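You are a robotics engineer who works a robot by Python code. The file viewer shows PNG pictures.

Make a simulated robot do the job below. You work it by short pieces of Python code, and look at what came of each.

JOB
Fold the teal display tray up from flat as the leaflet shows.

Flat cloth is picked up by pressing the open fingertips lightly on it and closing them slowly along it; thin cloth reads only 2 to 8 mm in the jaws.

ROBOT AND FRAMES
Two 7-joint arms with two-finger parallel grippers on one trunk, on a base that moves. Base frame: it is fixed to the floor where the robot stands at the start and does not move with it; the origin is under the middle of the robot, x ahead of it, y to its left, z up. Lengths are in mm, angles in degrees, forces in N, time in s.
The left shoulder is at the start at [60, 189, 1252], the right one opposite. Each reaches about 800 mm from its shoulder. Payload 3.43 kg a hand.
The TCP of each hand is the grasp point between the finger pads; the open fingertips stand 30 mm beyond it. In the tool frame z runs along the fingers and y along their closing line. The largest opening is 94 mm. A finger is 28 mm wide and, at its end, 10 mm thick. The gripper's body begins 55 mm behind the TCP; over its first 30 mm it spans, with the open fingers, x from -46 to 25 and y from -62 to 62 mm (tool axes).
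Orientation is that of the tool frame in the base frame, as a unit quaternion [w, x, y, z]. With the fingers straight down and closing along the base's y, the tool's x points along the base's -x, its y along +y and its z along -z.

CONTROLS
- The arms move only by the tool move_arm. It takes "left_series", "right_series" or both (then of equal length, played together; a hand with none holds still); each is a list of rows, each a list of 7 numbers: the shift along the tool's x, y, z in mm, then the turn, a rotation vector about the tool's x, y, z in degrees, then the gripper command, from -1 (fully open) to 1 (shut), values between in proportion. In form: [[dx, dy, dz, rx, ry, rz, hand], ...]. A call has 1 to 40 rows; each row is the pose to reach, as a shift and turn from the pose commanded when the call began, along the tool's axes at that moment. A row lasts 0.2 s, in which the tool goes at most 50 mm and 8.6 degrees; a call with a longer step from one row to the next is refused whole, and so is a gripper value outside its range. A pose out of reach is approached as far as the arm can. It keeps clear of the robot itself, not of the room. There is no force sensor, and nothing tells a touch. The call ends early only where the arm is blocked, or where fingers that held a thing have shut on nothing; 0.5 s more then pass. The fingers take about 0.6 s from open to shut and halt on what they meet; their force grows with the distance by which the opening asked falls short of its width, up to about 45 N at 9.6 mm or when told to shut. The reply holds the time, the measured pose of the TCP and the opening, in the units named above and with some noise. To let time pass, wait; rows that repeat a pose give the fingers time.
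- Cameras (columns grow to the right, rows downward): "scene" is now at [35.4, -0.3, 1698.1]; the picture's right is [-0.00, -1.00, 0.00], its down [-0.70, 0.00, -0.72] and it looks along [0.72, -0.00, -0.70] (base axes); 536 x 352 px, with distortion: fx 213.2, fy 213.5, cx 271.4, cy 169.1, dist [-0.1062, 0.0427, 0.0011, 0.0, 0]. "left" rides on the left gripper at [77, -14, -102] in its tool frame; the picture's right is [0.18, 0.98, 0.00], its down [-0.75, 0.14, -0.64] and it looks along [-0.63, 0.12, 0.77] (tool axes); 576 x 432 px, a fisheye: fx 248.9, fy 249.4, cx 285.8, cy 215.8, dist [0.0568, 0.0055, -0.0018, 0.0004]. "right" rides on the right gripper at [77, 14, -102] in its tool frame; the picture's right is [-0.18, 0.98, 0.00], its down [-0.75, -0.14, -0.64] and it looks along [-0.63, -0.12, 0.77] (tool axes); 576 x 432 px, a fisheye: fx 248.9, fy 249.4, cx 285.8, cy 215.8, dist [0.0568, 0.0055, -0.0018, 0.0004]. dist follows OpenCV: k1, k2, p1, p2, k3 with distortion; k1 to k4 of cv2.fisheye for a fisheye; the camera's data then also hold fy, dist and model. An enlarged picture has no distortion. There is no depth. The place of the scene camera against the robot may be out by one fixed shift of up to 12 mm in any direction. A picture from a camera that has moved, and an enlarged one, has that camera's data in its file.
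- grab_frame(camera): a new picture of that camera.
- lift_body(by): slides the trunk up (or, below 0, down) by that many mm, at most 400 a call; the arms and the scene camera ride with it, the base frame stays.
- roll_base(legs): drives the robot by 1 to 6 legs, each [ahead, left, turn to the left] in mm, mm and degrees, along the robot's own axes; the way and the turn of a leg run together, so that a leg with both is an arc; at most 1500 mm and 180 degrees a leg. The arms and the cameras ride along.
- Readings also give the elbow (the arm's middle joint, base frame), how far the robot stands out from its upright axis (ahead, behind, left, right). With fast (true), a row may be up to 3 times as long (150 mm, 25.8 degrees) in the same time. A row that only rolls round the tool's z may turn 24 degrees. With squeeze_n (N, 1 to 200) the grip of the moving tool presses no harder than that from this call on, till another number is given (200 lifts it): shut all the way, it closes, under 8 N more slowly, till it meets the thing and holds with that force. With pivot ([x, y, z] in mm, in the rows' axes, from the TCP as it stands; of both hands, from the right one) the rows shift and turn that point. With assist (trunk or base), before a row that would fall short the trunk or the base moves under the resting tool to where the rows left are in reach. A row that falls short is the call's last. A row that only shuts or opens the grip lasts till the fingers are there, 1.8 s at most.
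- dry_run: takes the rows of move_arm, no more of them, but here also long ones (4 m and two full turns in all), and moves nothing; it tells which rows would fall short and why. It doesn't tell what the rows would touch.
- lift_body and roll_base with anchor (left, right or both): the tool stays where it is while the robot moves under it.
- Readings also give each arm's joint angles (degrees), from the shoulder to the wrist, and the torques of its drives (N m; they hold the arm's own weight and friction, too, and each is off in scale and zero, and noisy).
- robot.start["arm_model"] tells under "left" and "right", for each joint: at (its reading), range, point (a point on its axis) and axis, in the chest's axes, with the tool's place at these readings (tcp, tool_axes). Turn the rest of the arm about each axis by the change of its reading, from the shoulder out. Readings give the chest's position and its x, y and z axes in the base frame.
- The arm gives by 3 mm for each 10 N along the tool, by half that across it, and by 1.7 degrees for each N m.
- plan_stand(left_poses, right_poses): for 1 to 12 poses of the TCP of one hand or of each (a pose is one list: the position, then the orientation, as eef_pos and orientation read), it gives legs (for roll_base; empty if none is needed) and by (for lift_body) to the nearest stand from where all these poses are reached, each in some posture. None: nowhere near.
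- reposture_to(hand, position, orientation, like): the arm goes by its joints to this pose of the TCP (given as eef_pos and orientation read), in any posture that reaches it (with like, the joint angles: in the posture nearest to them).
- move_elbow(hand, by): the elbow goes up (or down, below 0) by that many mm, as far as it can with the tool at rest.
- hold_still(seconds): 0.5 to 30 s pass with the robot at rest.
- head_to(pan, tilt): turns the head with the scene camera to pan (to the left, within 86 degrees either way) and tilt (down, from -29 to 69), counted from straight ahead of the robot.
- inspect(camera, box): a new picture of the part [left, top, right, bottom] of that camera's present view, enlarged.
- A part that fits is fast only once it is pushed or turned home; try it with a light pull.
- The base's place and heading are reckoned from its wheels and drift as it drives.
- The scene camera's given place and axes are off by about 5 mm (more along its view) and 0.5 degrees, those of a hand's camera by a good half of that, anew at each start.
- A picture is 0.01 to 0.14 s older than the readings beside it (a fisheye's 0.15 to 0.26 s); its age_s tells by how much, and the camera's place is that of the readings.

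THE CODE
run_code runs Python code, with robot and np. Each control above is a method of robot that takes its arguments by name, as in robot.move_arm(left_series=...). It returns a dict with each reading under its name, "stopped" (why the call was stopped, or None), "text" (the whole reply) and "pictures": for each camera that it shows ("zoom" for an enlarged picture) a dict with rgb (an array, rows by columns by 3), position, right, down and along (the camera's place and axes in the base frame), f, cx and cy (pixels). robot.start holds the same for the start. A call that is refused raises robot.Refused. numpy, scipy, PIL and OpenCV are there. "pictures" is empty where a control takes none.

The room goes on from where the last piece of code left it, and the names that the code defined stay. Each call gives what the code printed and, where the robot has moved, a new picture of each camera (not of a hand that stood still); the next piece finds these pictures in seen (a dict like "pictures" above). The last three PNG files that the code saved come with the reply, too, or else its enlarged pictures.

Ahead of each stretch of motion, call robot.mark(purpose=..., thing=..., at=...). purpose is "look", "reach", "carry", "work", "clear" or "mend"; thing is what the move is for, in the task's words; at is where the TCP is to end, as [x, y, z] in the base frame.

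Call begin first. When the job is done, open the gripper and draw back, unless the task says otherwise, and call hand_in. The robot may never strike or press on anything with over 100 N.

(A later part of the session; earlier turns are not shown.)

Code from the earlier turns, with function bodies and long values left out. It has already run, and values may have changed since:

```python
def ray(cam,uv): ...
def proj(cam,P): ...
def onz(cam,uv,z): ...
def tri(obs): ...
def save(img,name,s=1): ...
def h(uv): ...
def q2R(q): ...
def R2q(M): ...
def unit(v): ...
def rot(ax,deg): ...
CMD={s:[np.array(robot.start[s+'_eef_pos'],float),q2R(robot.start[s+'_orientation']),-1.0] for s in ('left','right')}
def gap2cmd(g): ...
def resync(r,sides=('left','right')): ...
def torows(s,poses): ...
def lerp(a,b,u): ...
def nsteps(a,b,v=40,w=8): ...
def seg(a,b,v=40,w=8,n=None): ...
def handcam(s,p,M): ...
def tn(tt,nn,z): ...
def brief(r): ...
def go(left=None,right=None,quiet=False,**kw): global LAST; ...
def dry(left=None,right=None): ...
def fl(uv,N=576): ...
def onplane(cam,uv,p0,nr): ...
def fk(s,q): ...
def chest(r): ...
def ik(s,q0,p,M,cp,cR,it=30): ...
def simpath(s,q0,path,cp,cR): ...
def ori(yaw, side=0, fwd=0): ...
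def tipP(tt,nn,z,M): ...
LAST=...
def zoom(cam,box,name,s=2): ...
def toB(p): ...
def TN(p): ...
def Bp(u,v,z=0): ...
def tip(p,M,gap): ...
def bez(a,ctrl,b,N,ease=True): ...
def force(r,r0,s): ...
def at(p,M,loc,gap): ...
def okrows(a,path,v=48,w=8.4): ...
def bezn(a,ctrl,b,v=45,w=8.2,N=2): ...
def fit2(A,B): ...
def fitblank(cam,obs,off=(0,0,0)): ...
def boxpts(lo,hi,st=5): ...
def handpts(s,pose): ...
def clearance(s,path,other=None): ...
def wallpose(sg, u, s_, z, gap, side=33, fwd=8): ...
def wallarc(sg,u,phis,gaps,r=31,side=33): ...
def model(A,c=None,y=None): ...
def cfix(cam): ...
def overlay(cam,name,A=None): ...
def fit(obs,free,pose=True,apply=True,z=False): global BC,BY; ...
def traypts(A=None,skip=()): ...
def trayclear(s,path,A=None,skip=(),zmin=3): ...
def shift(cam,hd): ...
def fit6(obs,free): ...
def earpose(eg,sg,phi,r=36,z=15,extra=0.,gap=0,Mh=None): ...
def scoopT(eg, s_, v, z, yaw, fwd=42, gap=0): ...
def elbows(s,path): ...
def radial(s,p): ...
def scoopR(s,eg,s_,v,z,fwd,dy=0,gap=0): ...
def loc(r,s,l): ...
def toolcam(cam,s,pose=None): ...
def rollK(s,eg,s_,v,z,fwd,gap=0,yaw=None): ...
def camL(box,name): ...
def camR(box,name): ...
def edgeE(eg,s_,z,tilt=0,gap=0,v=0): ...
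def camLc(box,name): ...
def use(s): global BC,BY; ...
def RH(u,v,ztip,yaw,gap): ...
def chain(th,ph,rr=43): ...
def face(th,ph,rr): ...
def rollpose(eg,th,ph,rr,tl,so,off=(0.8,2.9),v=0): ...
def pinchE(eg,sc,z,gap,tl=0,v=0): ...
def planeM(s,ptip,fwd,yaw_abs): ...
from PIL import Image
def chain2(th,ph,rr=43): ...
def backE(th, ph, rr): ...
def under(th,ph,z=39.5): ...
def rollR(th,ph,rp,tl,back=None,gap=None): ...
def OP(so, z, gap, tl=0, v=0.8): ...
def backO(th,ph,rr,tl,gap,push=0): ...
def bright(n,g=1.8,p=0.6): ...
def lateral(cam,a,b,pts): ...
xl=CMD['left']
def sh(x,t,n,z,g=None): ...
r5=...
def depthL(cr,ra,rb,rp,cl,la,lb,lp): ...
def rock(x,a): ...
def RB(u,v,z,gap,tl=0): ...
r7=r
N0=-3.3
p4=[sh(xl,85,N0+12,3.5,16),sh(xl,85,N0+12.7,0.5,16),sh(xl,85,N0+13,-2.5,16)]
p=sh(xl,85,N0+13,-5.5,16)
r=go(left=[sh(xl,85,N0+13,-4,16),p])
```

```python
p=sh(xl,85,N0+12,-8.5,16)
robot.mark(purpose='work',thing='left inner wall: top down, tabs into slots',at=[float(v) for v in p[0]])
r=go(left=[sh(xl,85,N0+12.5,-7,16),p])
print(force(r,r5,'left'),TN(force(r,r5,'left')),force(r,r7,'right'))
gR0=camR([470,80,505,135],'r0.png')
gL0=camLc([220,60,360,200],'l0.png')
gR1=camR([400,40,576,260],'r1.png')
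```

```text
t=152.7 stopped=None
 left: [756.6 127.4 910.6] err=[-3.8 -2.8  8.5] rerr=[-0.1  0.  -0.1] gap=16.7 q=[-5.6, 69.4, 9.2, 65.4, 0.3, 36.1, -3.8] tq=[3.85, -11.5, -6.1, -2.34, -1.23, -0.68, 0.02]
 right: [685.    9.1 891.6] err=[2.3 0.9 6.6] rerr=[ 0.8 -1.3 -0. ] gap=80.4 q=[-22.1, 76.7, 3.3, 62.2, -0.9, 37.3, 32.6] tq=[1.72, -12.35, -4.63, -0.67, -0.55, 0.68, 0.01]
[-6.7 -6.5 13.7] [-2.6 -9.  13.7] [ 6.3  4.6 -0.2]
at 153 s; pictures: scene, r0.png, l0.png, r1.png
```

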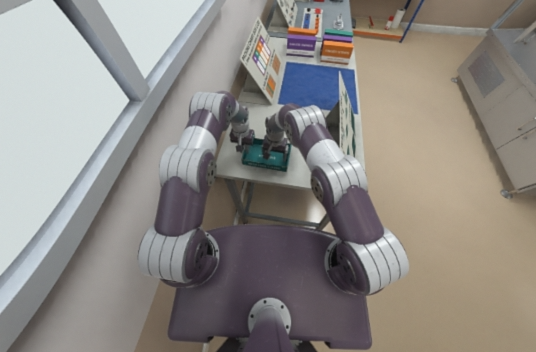

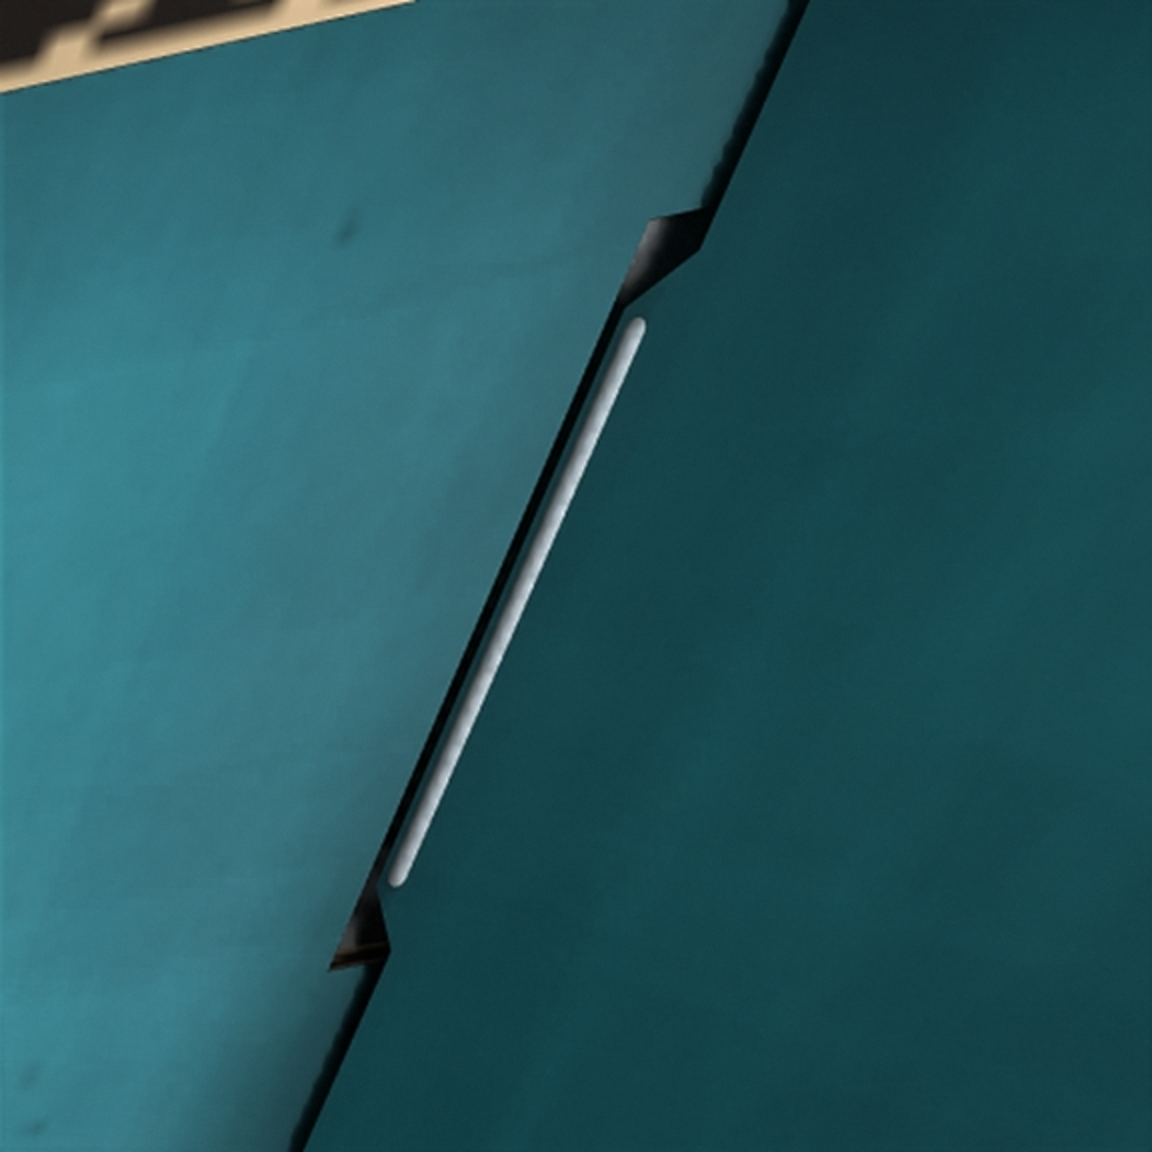

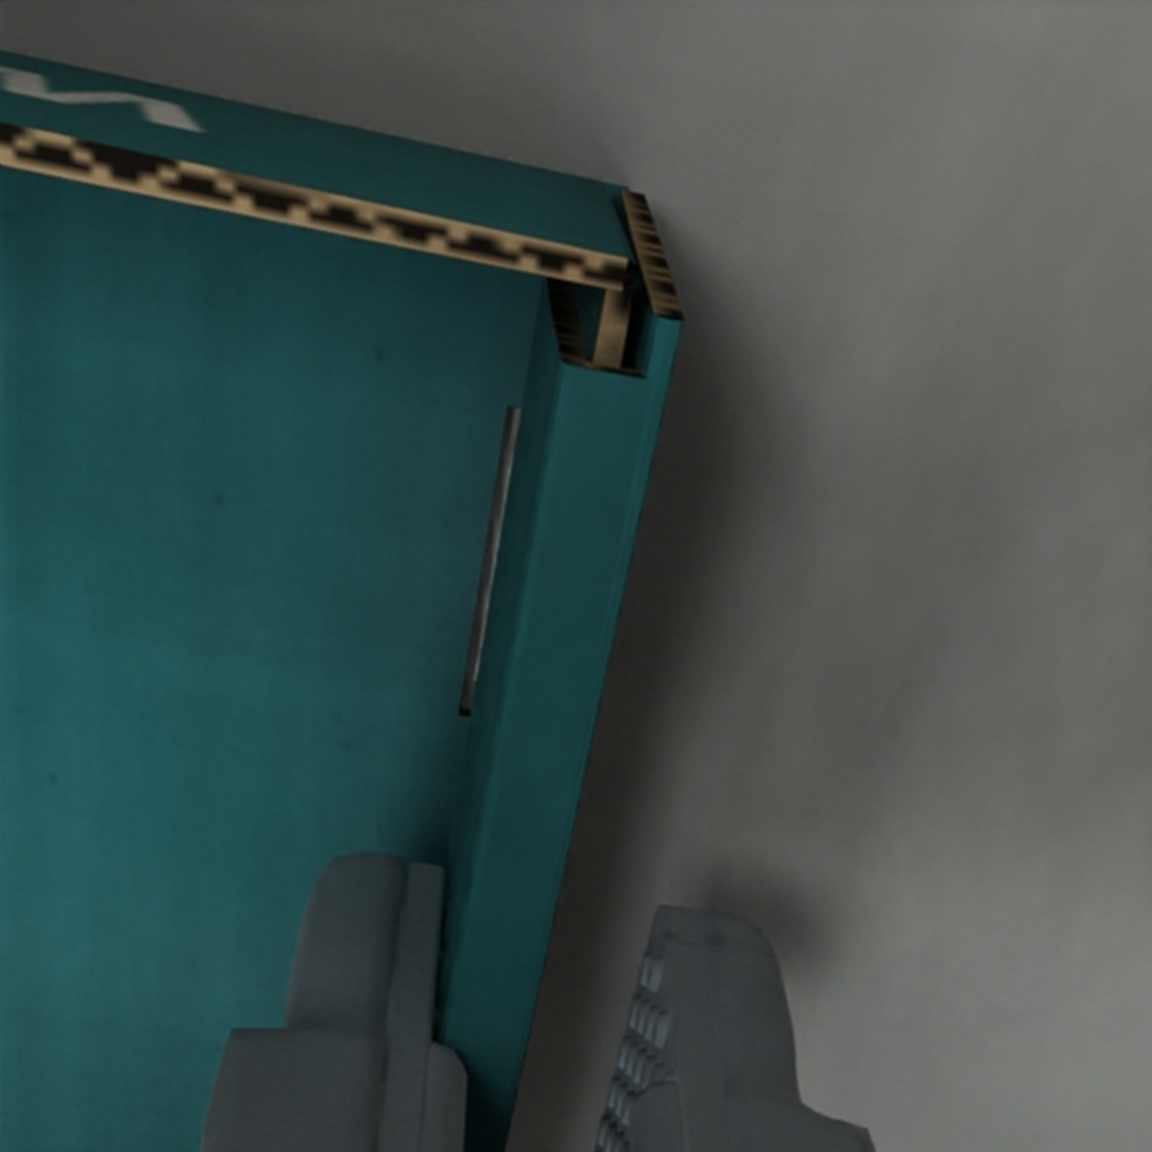

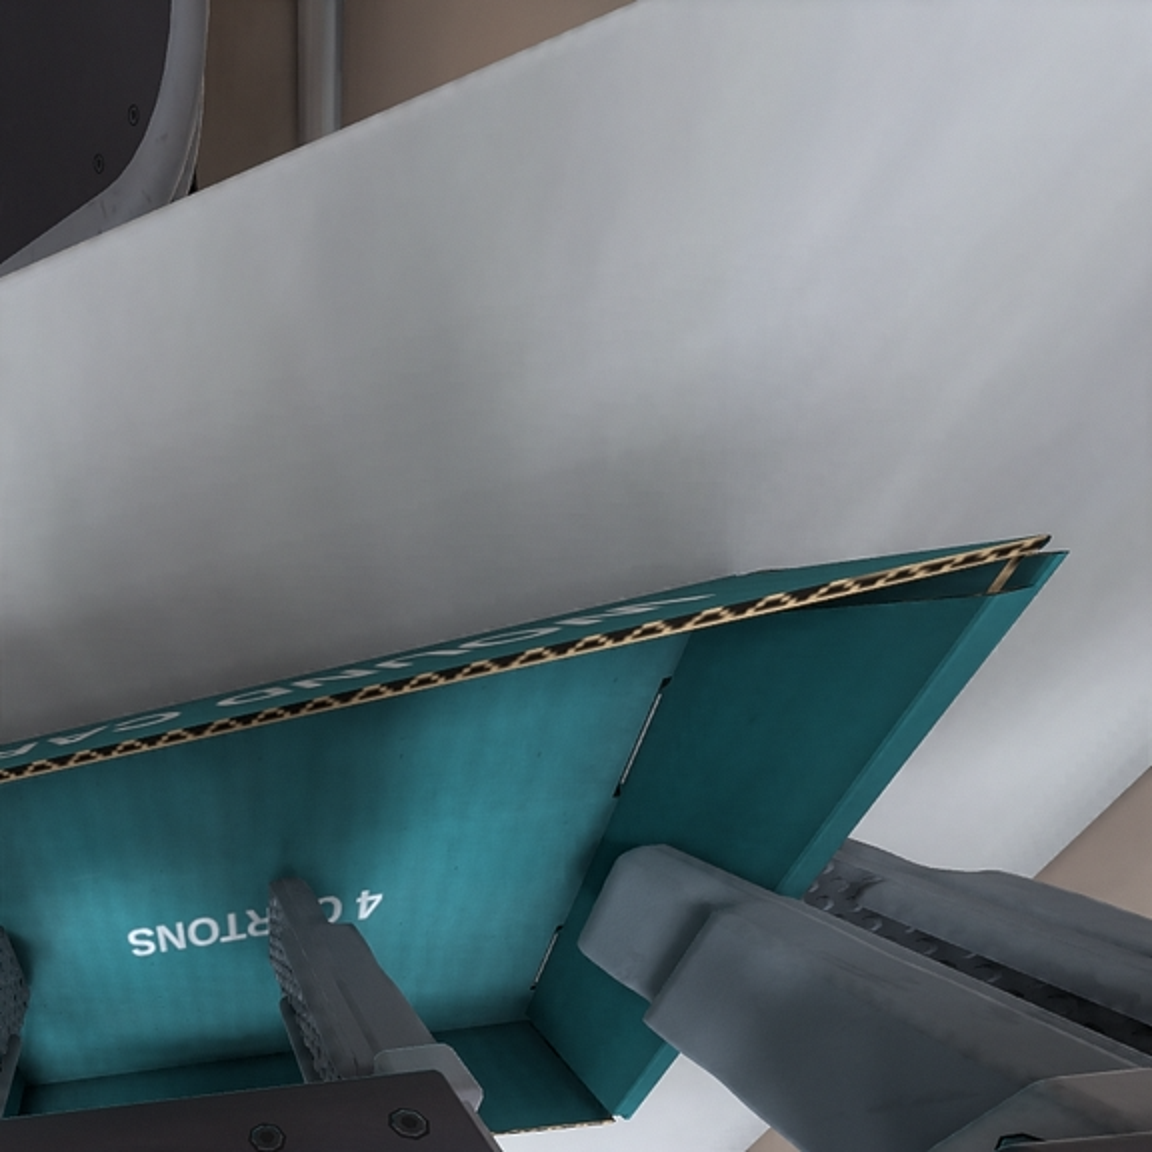

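```python
p=sh(xl,85,N0+11,-11.5,16)
robot.mark(purpose='work',thing='left inner wall: top down, tabs into slots',at=[float(v) for v in p[0]])
r=go(left=[sh(xl,85,N0+11.5,-10,16),p])
print(force(r,r5,'left'),TN(force(r,r5,'left')),force(r,r7,'right'))
gR0=camR([470,80,505,135],'r0.png')
gL0=camLc([220,60,360,200],'l0.png')
```

```text
t=153.7 stopped=None
 left: [756.6 127.1 910.1] err=[-3.3 -2.2 11. ] rerr=[-0.1  0.  -0.1] gap=16.4 q=[-5.7, 69.6, 9.1, 65.1, 0.2, 36.2, -3.7] tq=[2.52, -9.02, -5.22, -2.3, -0.95, -1.04, 0.04]
 right: [685.    9.1 891.7] err=[2.3 0.9 6.7] rerr=[ 0.8 -1.3 -0. ] gap=80.4 q=[-22.1, 76.8, 3.3, 62.1, -0.9, 37.4, 32.6] tq=[1.06, -12.06, -4.56, -1.04, -0.62, 0.71, 0.01]
[-7.3 -3.8 18.6] [-4.4 -6.9 18.6] [ 6.2  4.9 -0.6]
at 154 s; pictures: scene, r0.png, l0.png
```

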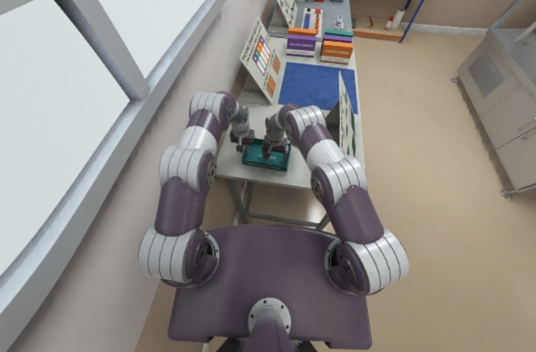

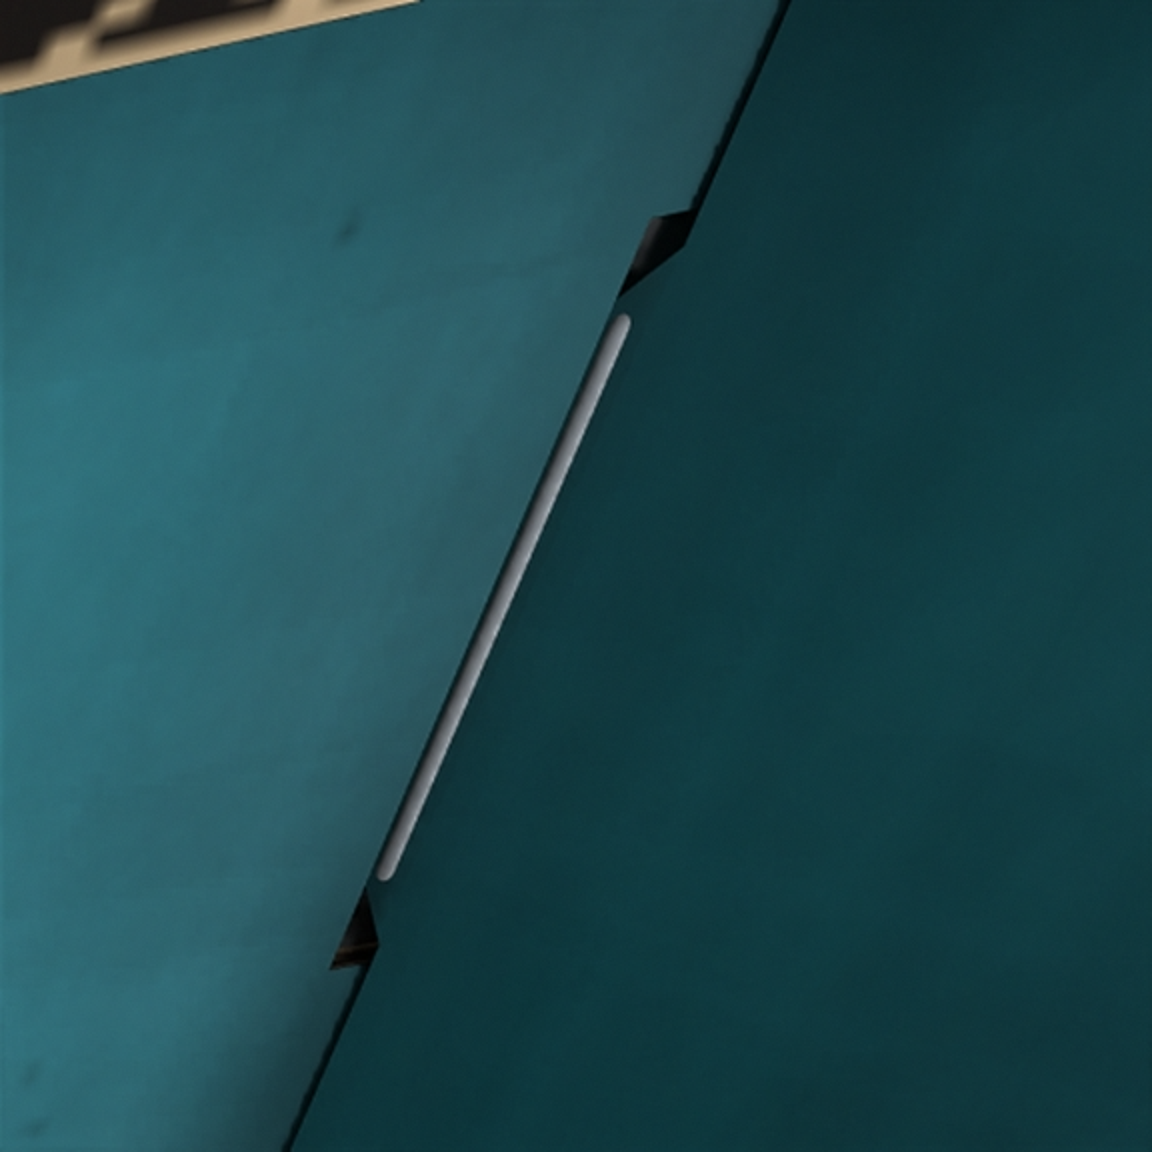

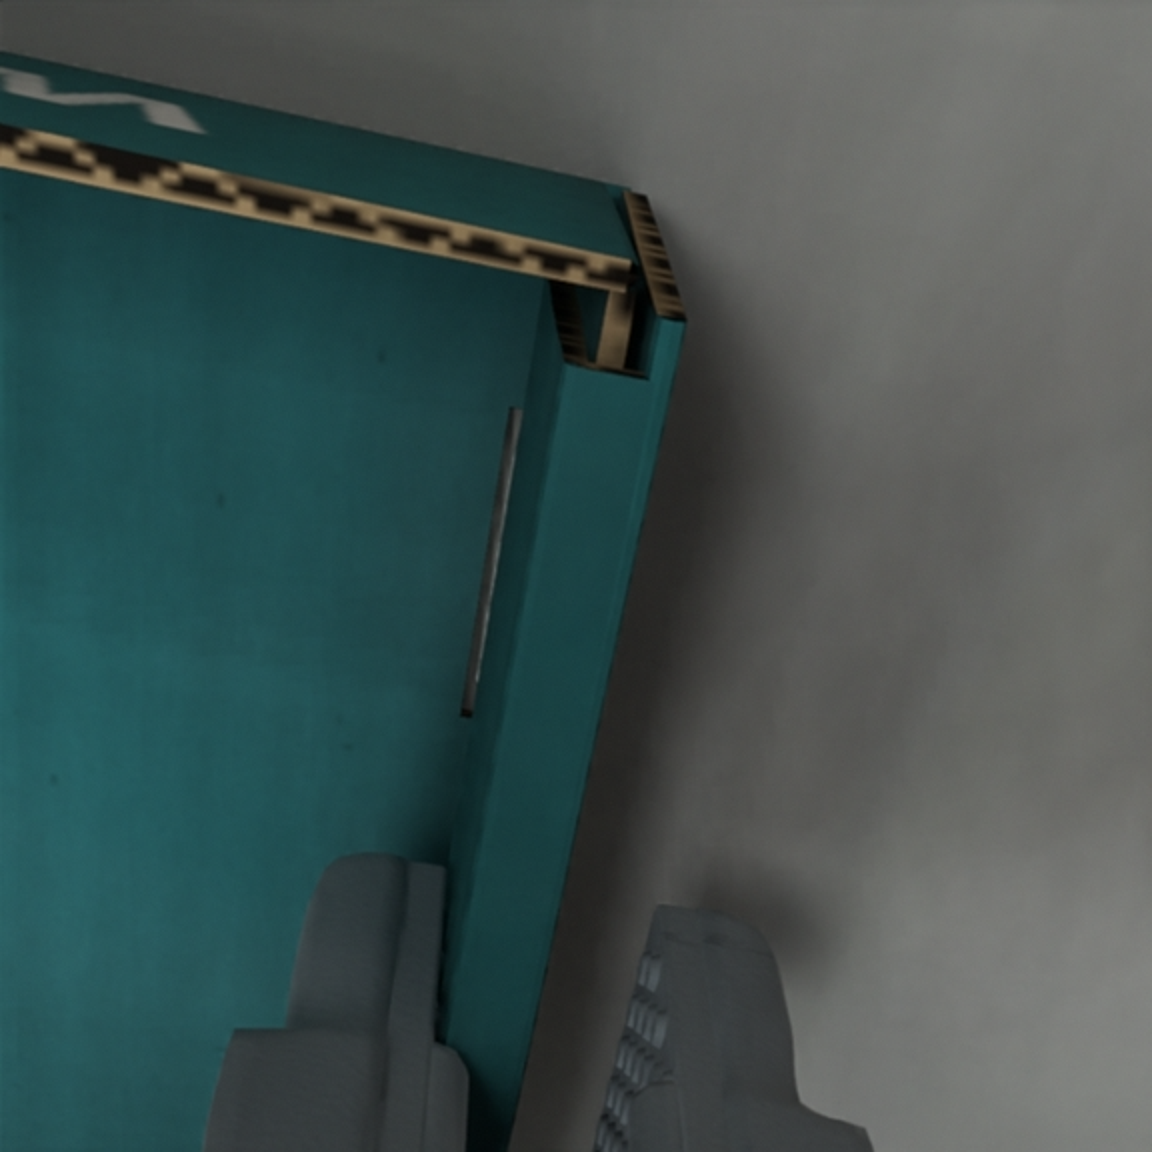

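```python
use('left')
print(lateral(gR0,(652,217),(330,969),[(684,247),(379,945)]))
p=sh(xl,85,N0+10,-14,16)
robot.mark(purpose='work',thing='left inner wall: top down, tabs into slots',at=[float(v) for v in p[0]])
r=go(left=[sh(xl,85,N0+10.5,-13,16),p])
print(force(r,r5,'left'),TN(force(r,r5,'left')),force(r,r7,'right'))
gR0=camR([470,80,505,135],'r0.png')
gL0=camLc([220,60,360,200],'l0.png')
```

```text
[(np.float64(-1.553963468966998), np.float64(0.8402718545049623)), (np.float64(-1.5302286080659968), np.float64(0.8375554507281606))]
t=154.4 stopped=None
 left: [757.6 126.9 907.7] err=[-1.8 -1.6 11.1] rerr=[-0.1 -0.1 -0.1] gap=16.4 q=[-5.7, 69.8, 9.1, 64.9, 0.2, 36.1, -3.7] tq=[2.71, -7.87, -4.36, -1.77, -0.92, -0.92, 0.05]
 right: [684.9   9.1 891.7] err=[2.2 0.9 6.7] rerr=[ 0.8 -1.3 -0. ] gap=80.8 q=[-22.1, 76.9, 3.3, 62.1, -0.9, 37.3, 32.8] tq=[1.32, -12.67, -4.47, -0.03, -0.59, 0.81, -0.04]
[-6.8 -3.9 20.4] [-3.9 -6.8 20.4] [ 7.   4.8 -0.2]
at 154 s; pictures: scene, r0.png, l0.png
```

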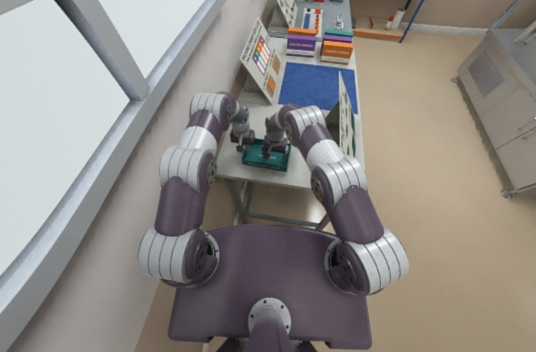

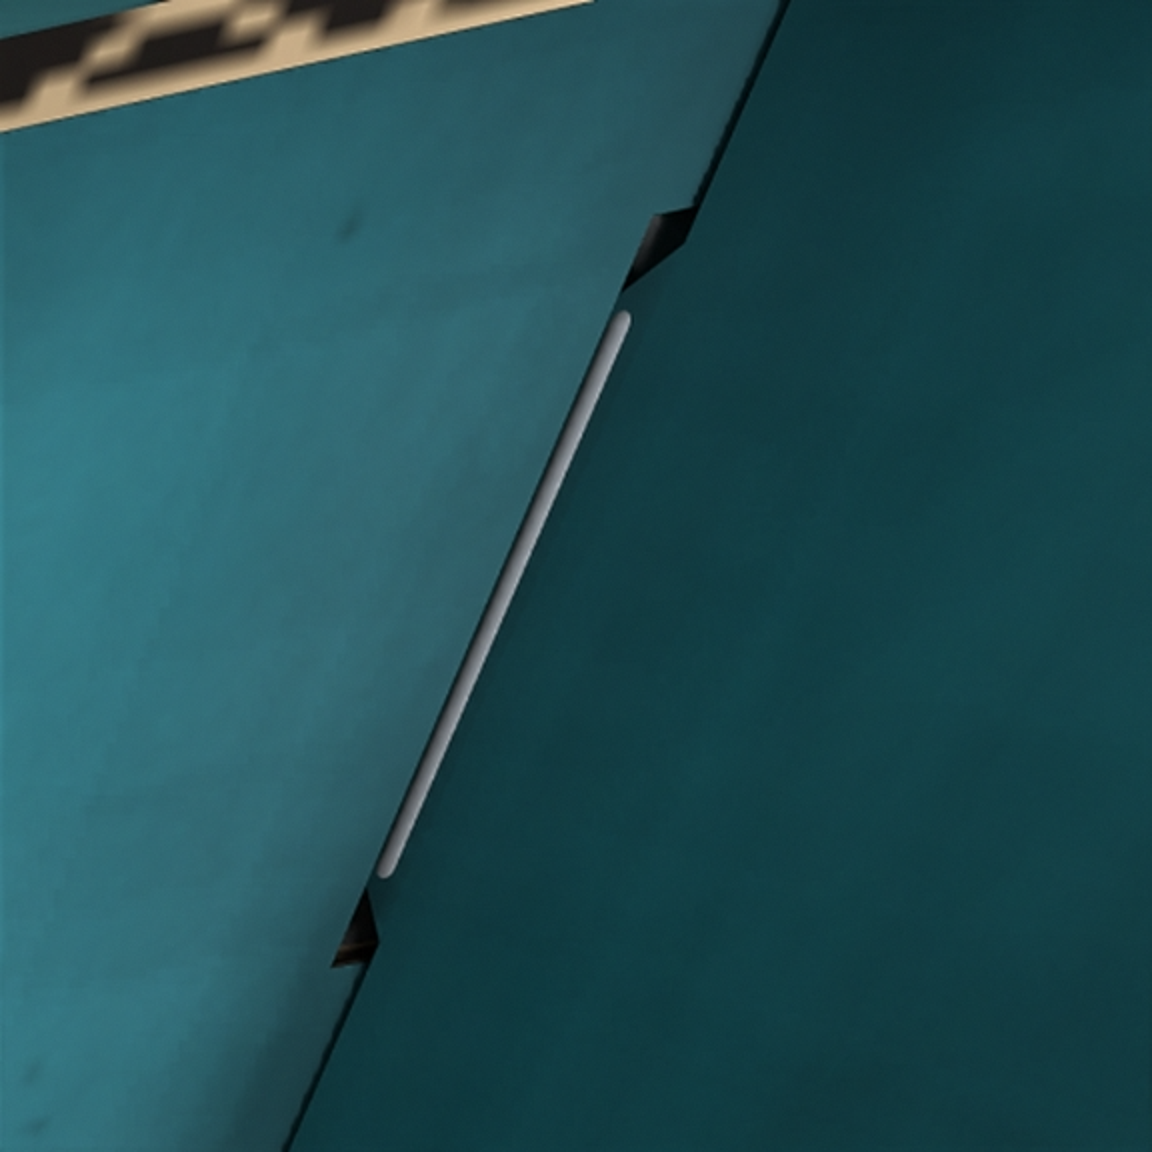

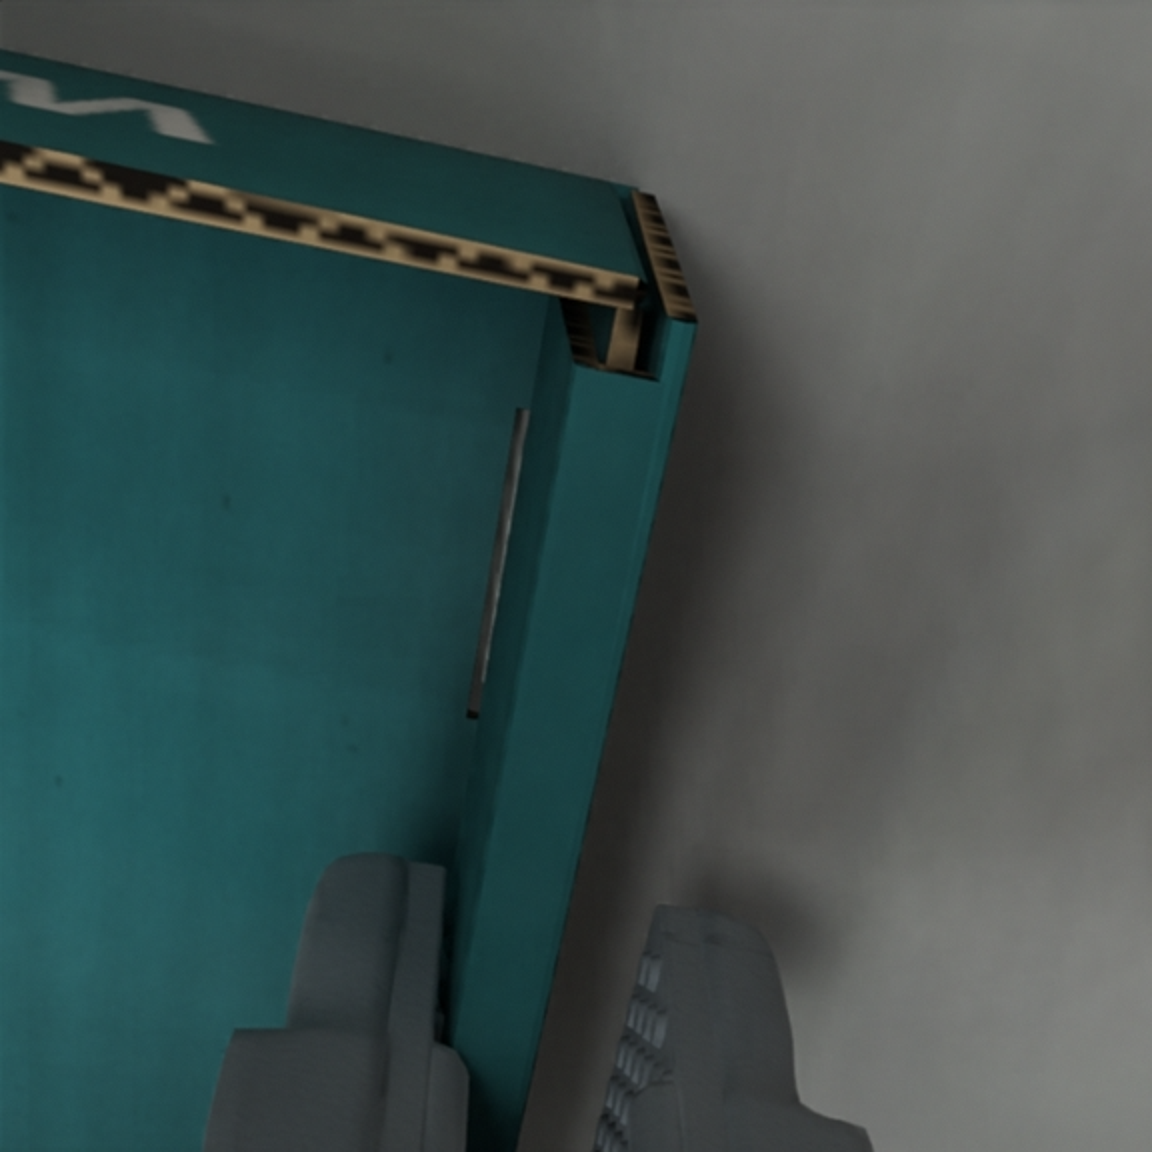

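```python
gL1=camLc([255,150,305,215],'l1.png');bright('l1.png')
gL2=camLc([265,100,300,155],'l2.png');bright('l2.png')
gR1=camR([440,140,520,230],'r1.png')
```

```text
at 154 s; pictures: l1.png, l2.png, r1.png
```

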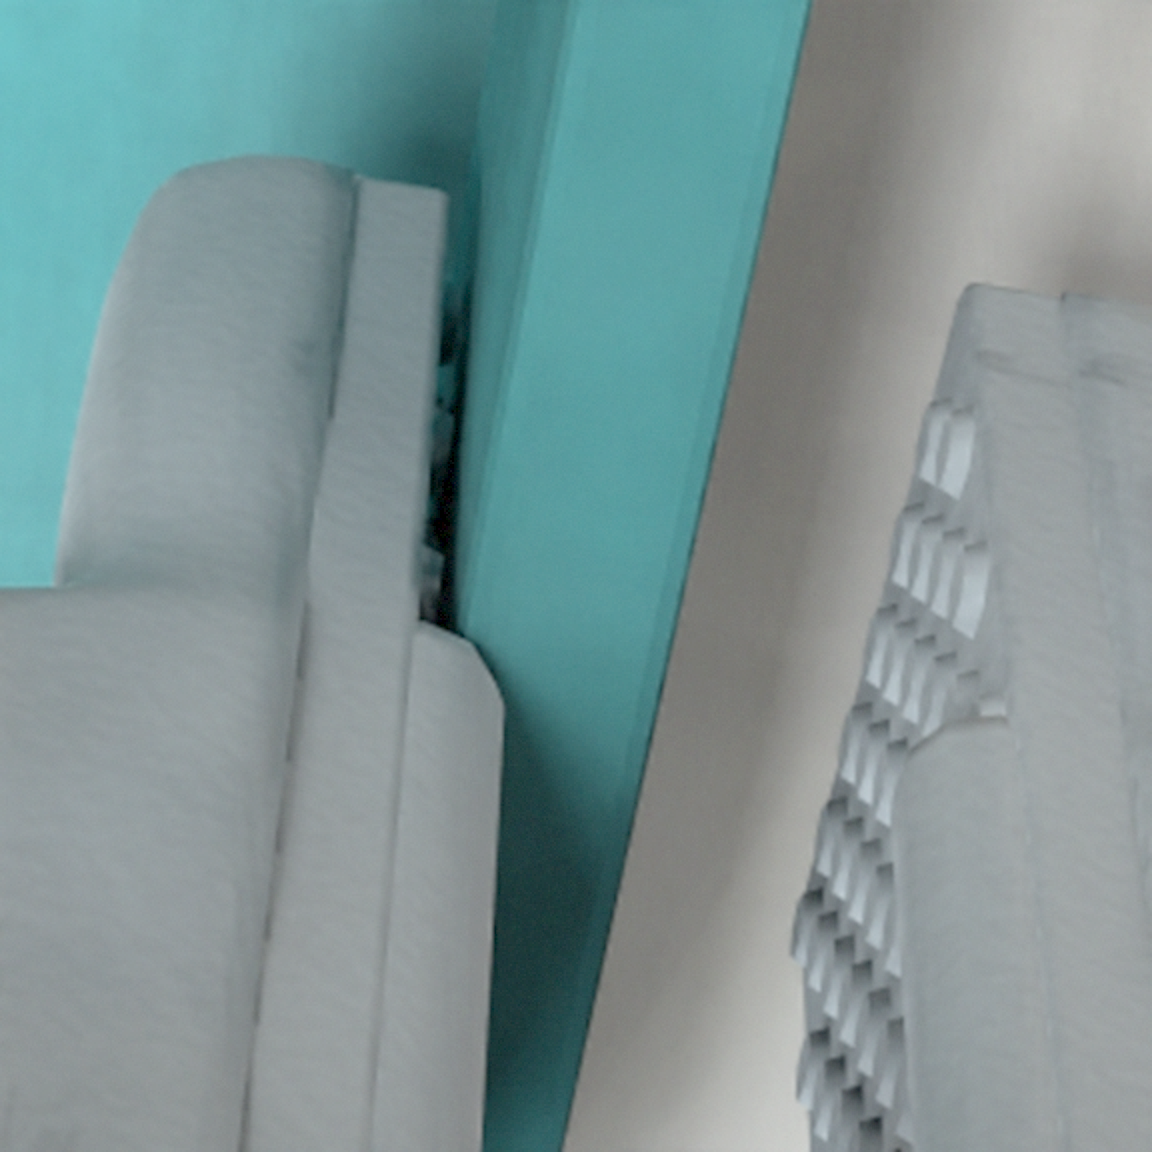

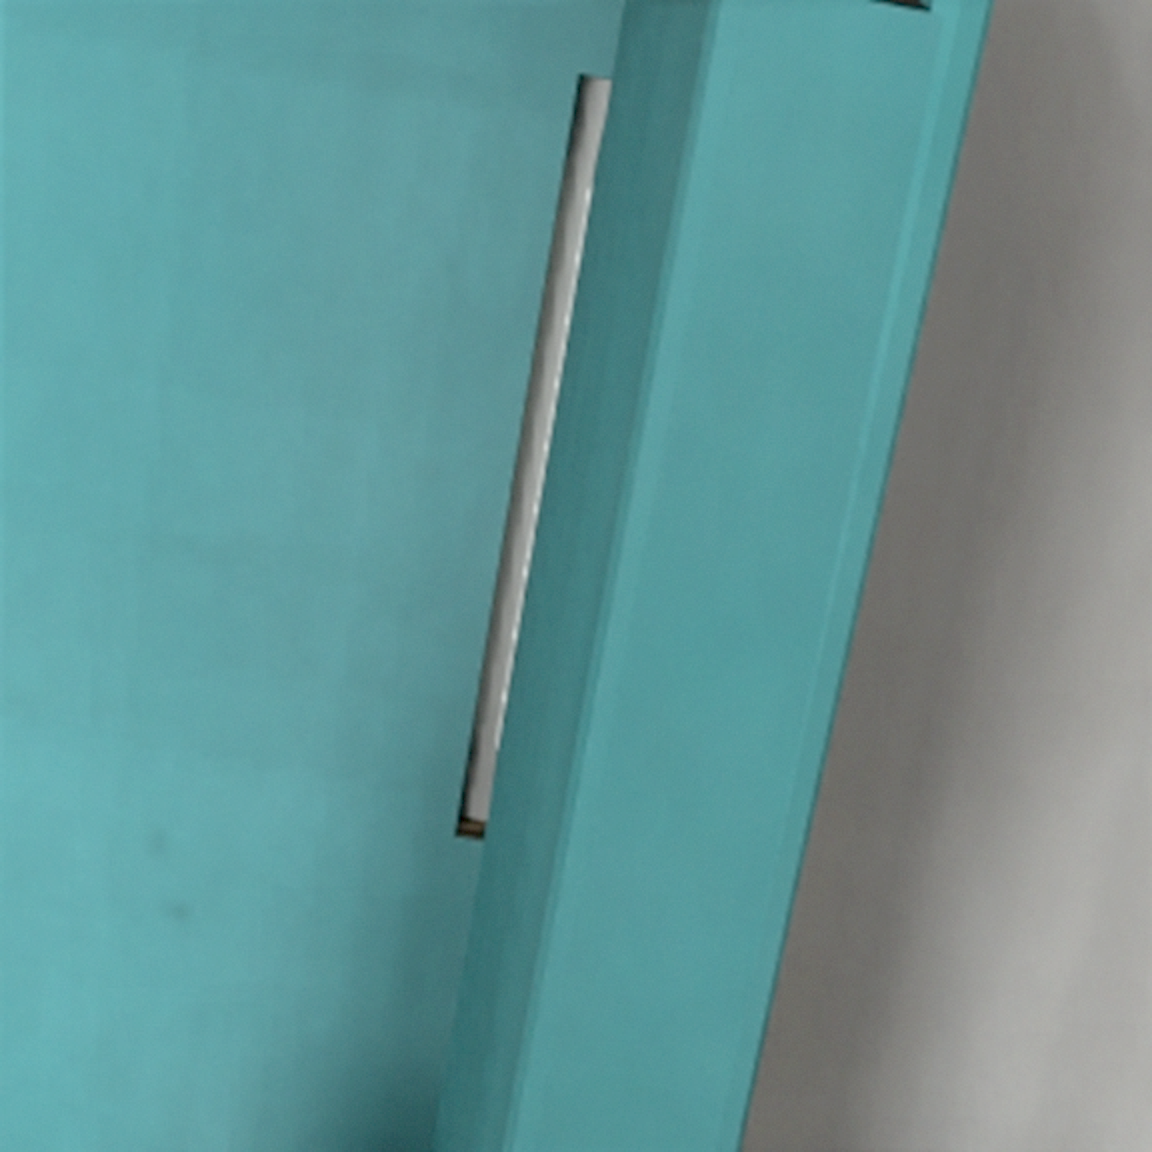

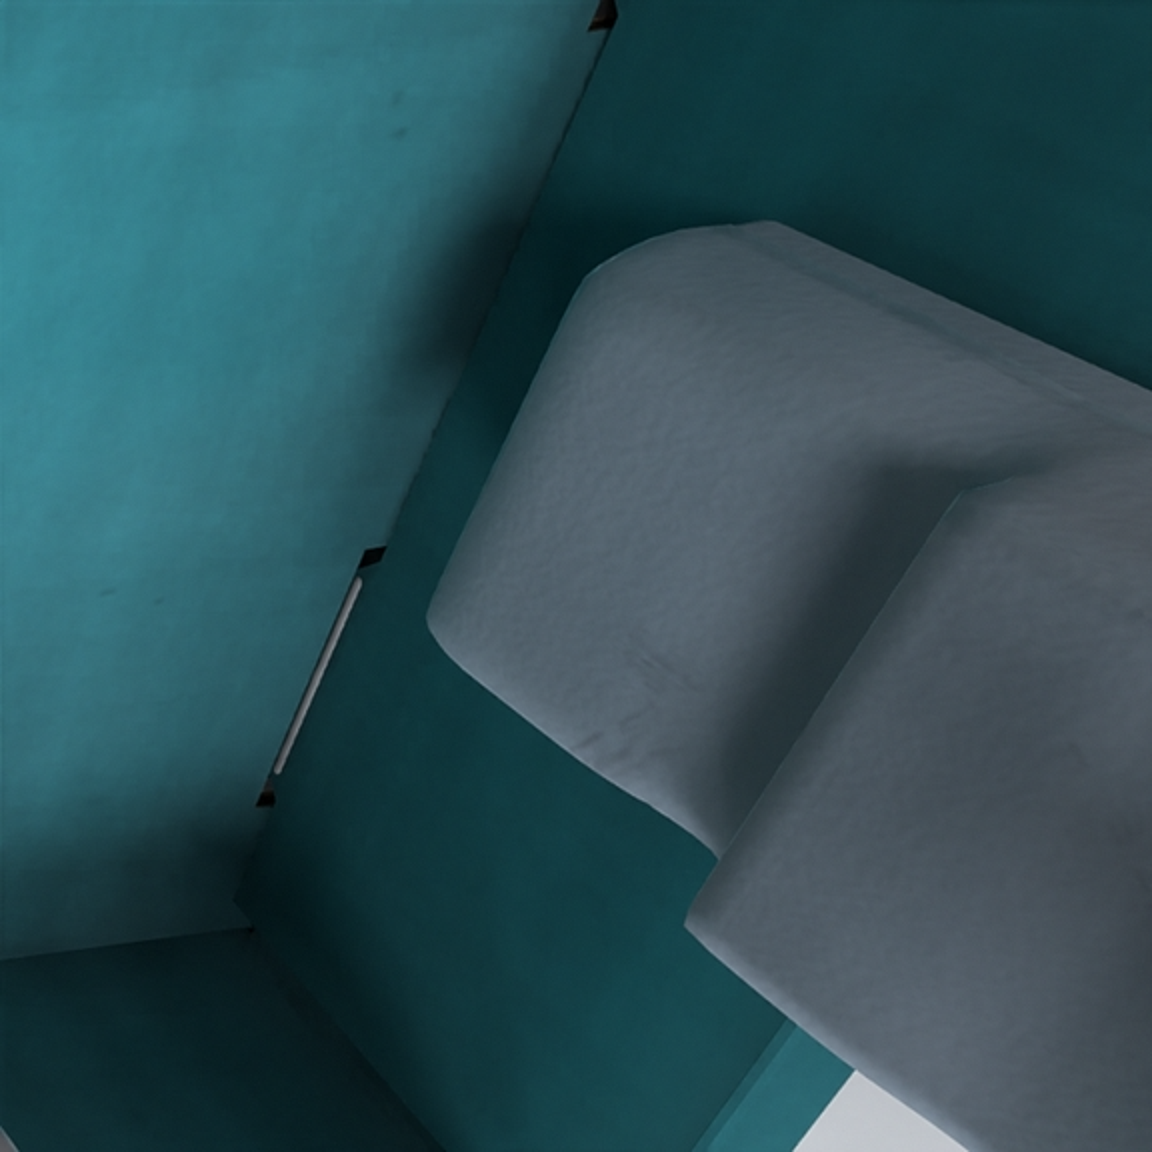

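```python
from scipy.spatial.transform import Rotation as _R
def tiltR(x,deg):
    # tip moves inward (-n) about the inner finger's ridge
    piv=x[0]+tn(0,-8,-8)
    Q=_R.from_rotvec(np.radians(deg)*tn(-1,0,0)).as_matrix()
    return [piv+Q@(x[0]-piv),Q@x[1],x[2]]
path=[tiltR(sh(xl,85,N0+n,z,16),a) for n,z,a in [(10,-12,1),(9.7,-10,2),(9.3,-8.5,3),(8.8,-7,4),(8.3,-5.5,4),(7.8,-4.3,4),(7.3,-3,4)]]
for q in path: print(TN(q[0]),TN(q[0]+30*q[1][:,2]))
print(dry(left=path))
```

```text
[593.4 491.1 898.5] [593.4 490.6 868.5]
[593.4 490.9 900.3] [593.4 489.9 870.3]
[593.4 490.7 901.7] [593.4 489.1 871.7]
[593.4 490.3 903. ] [593.4 488.2 873.1]
[593.4 489.8 904.5] [593.4 487.7 874.6]
[593.4 489.3 905.7] [593.4 487.2 875.8]
[593.4 488.8 907. ] [593.4 486.7 877.1]
every row is in reach
at 154 s; pictures: scene
```

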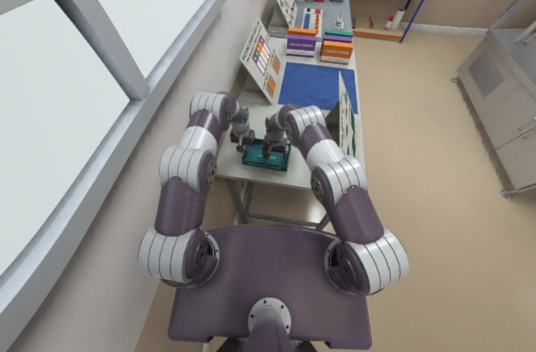

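```python
robot.mark(purpose='clear',thing='left inner wall',at=[float(v) for v in path[-1][0]])
r=go(left=path)
print(TN(force(r,r5,'left')),force(r,r7,'right'))
gR0=camR([470,80,505,135],'r0.png')
gL0=camLc([220,60,360,200],'l0.png')
```

```text
t=156.7 stopped=None
 left: [755.2 125.7 908.1] err=[-3.1 -0.9  1.1] rerr=[ 0.4  0.1 -0.1] gap=15.6 q=[-4.4, 69.6, 9.3, 65.1, 6.3, 36.6, -9.8] tq=[-0.77, -17.29, -9.79, -3.79, 0.0, 0.0, 0.06]
 right: [685.1   9.2 891.6] err=[2.4 1.  6.6] rerr=[ 0.8 -1.1 -0. ] gap=80.1 q=[-22.1, 76.3, 3.5, 62.8, -0.7, 37.0, 32.5] tq=[0.36, -13.23, -5.2, -1.64, -0.43, 0.03, -0.06]
[-0.1  0.  -0.4] [3.5 3.6 0.8]
at 157 s; pictures: scene, left, r0.png, l0.png
```

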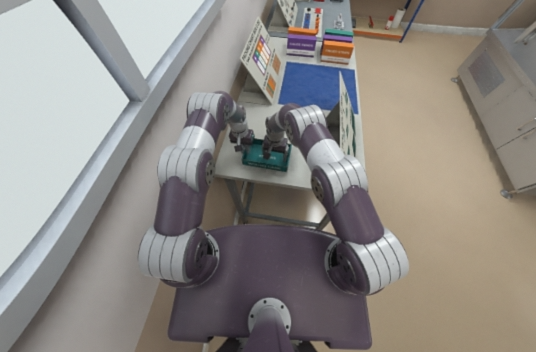

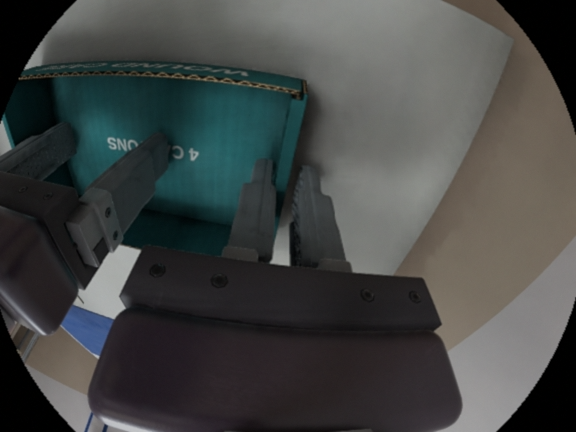

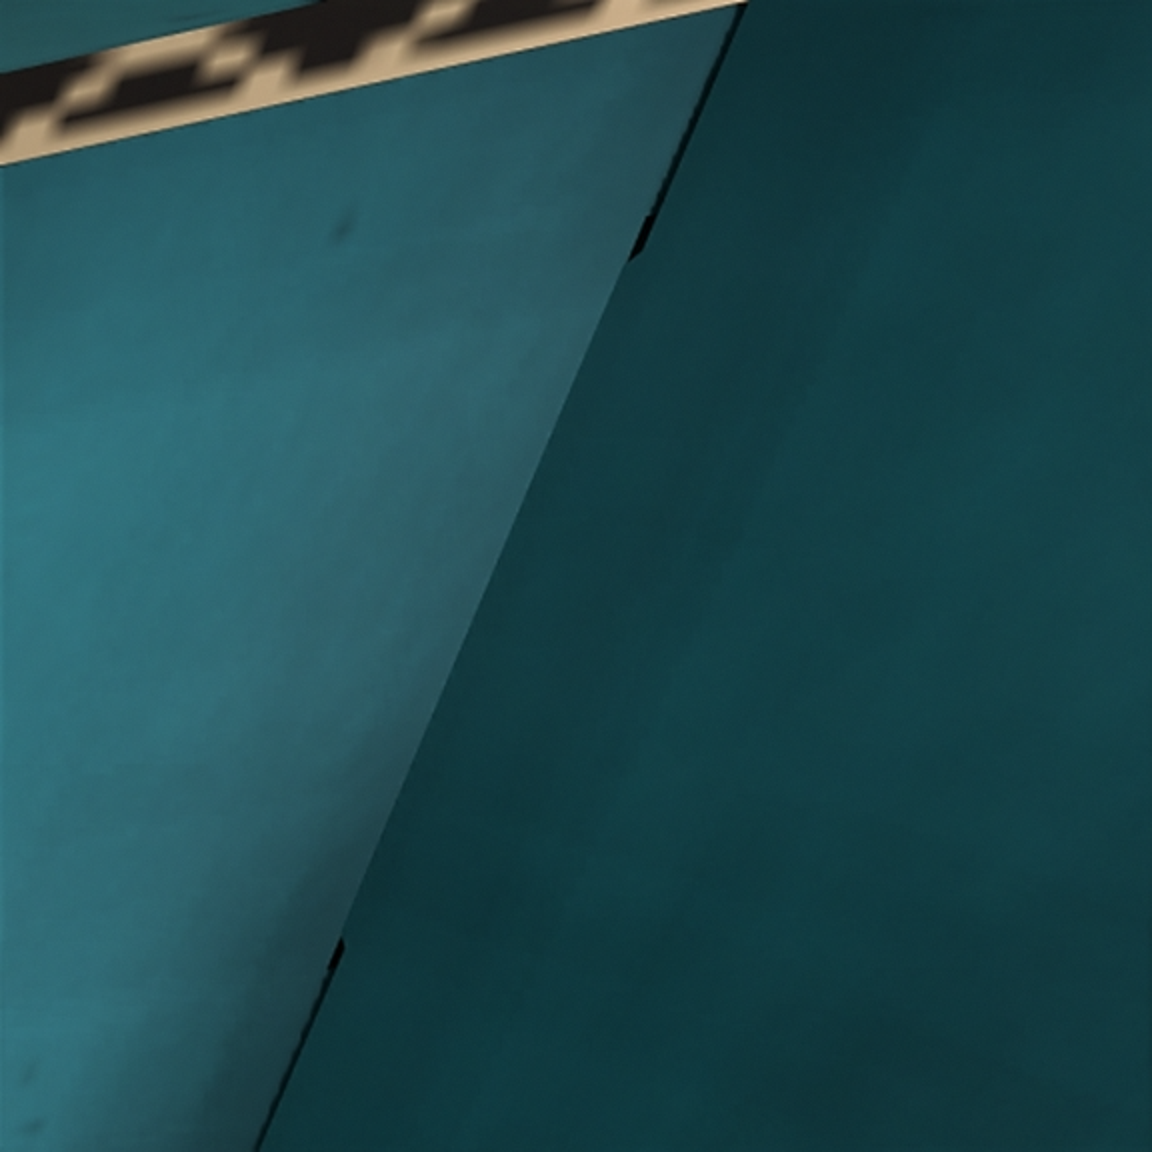

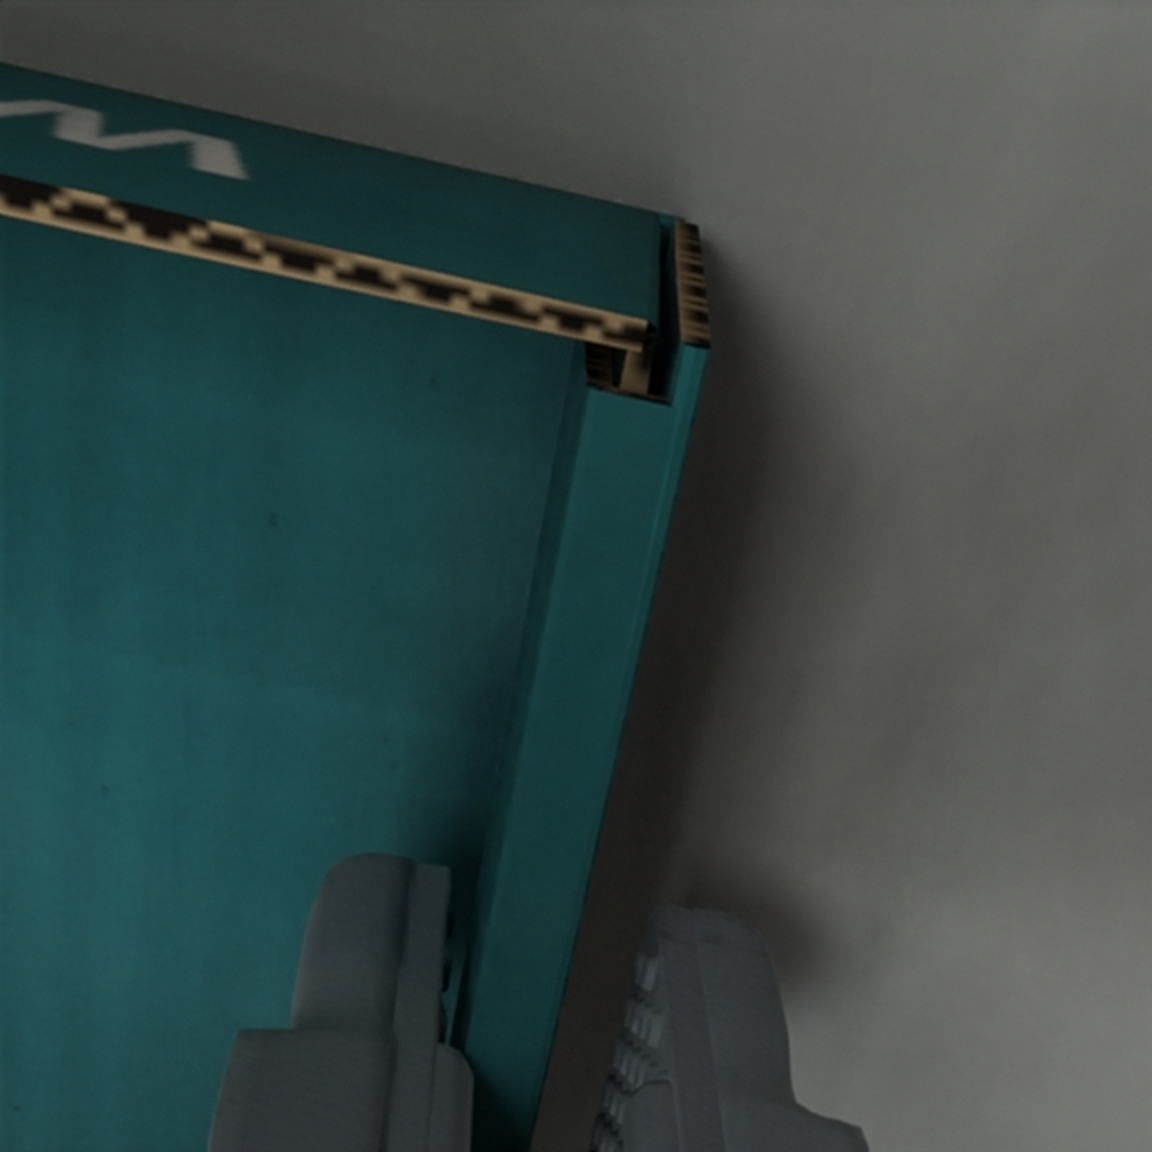

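```python
gR1=camR([440,140,520,230],'r1.png')
gL1=camLc([10,60,85,200],'l1.png');bright('l1.png')
pr=robot.grab_frame(camera='right')['pictures']['right']
Image.fromarray(pr['rgb']).resize((1152,864)).save('r2.png')
```

```text
at 157 s; pictures: r1.png, l1.png, r2.png
```

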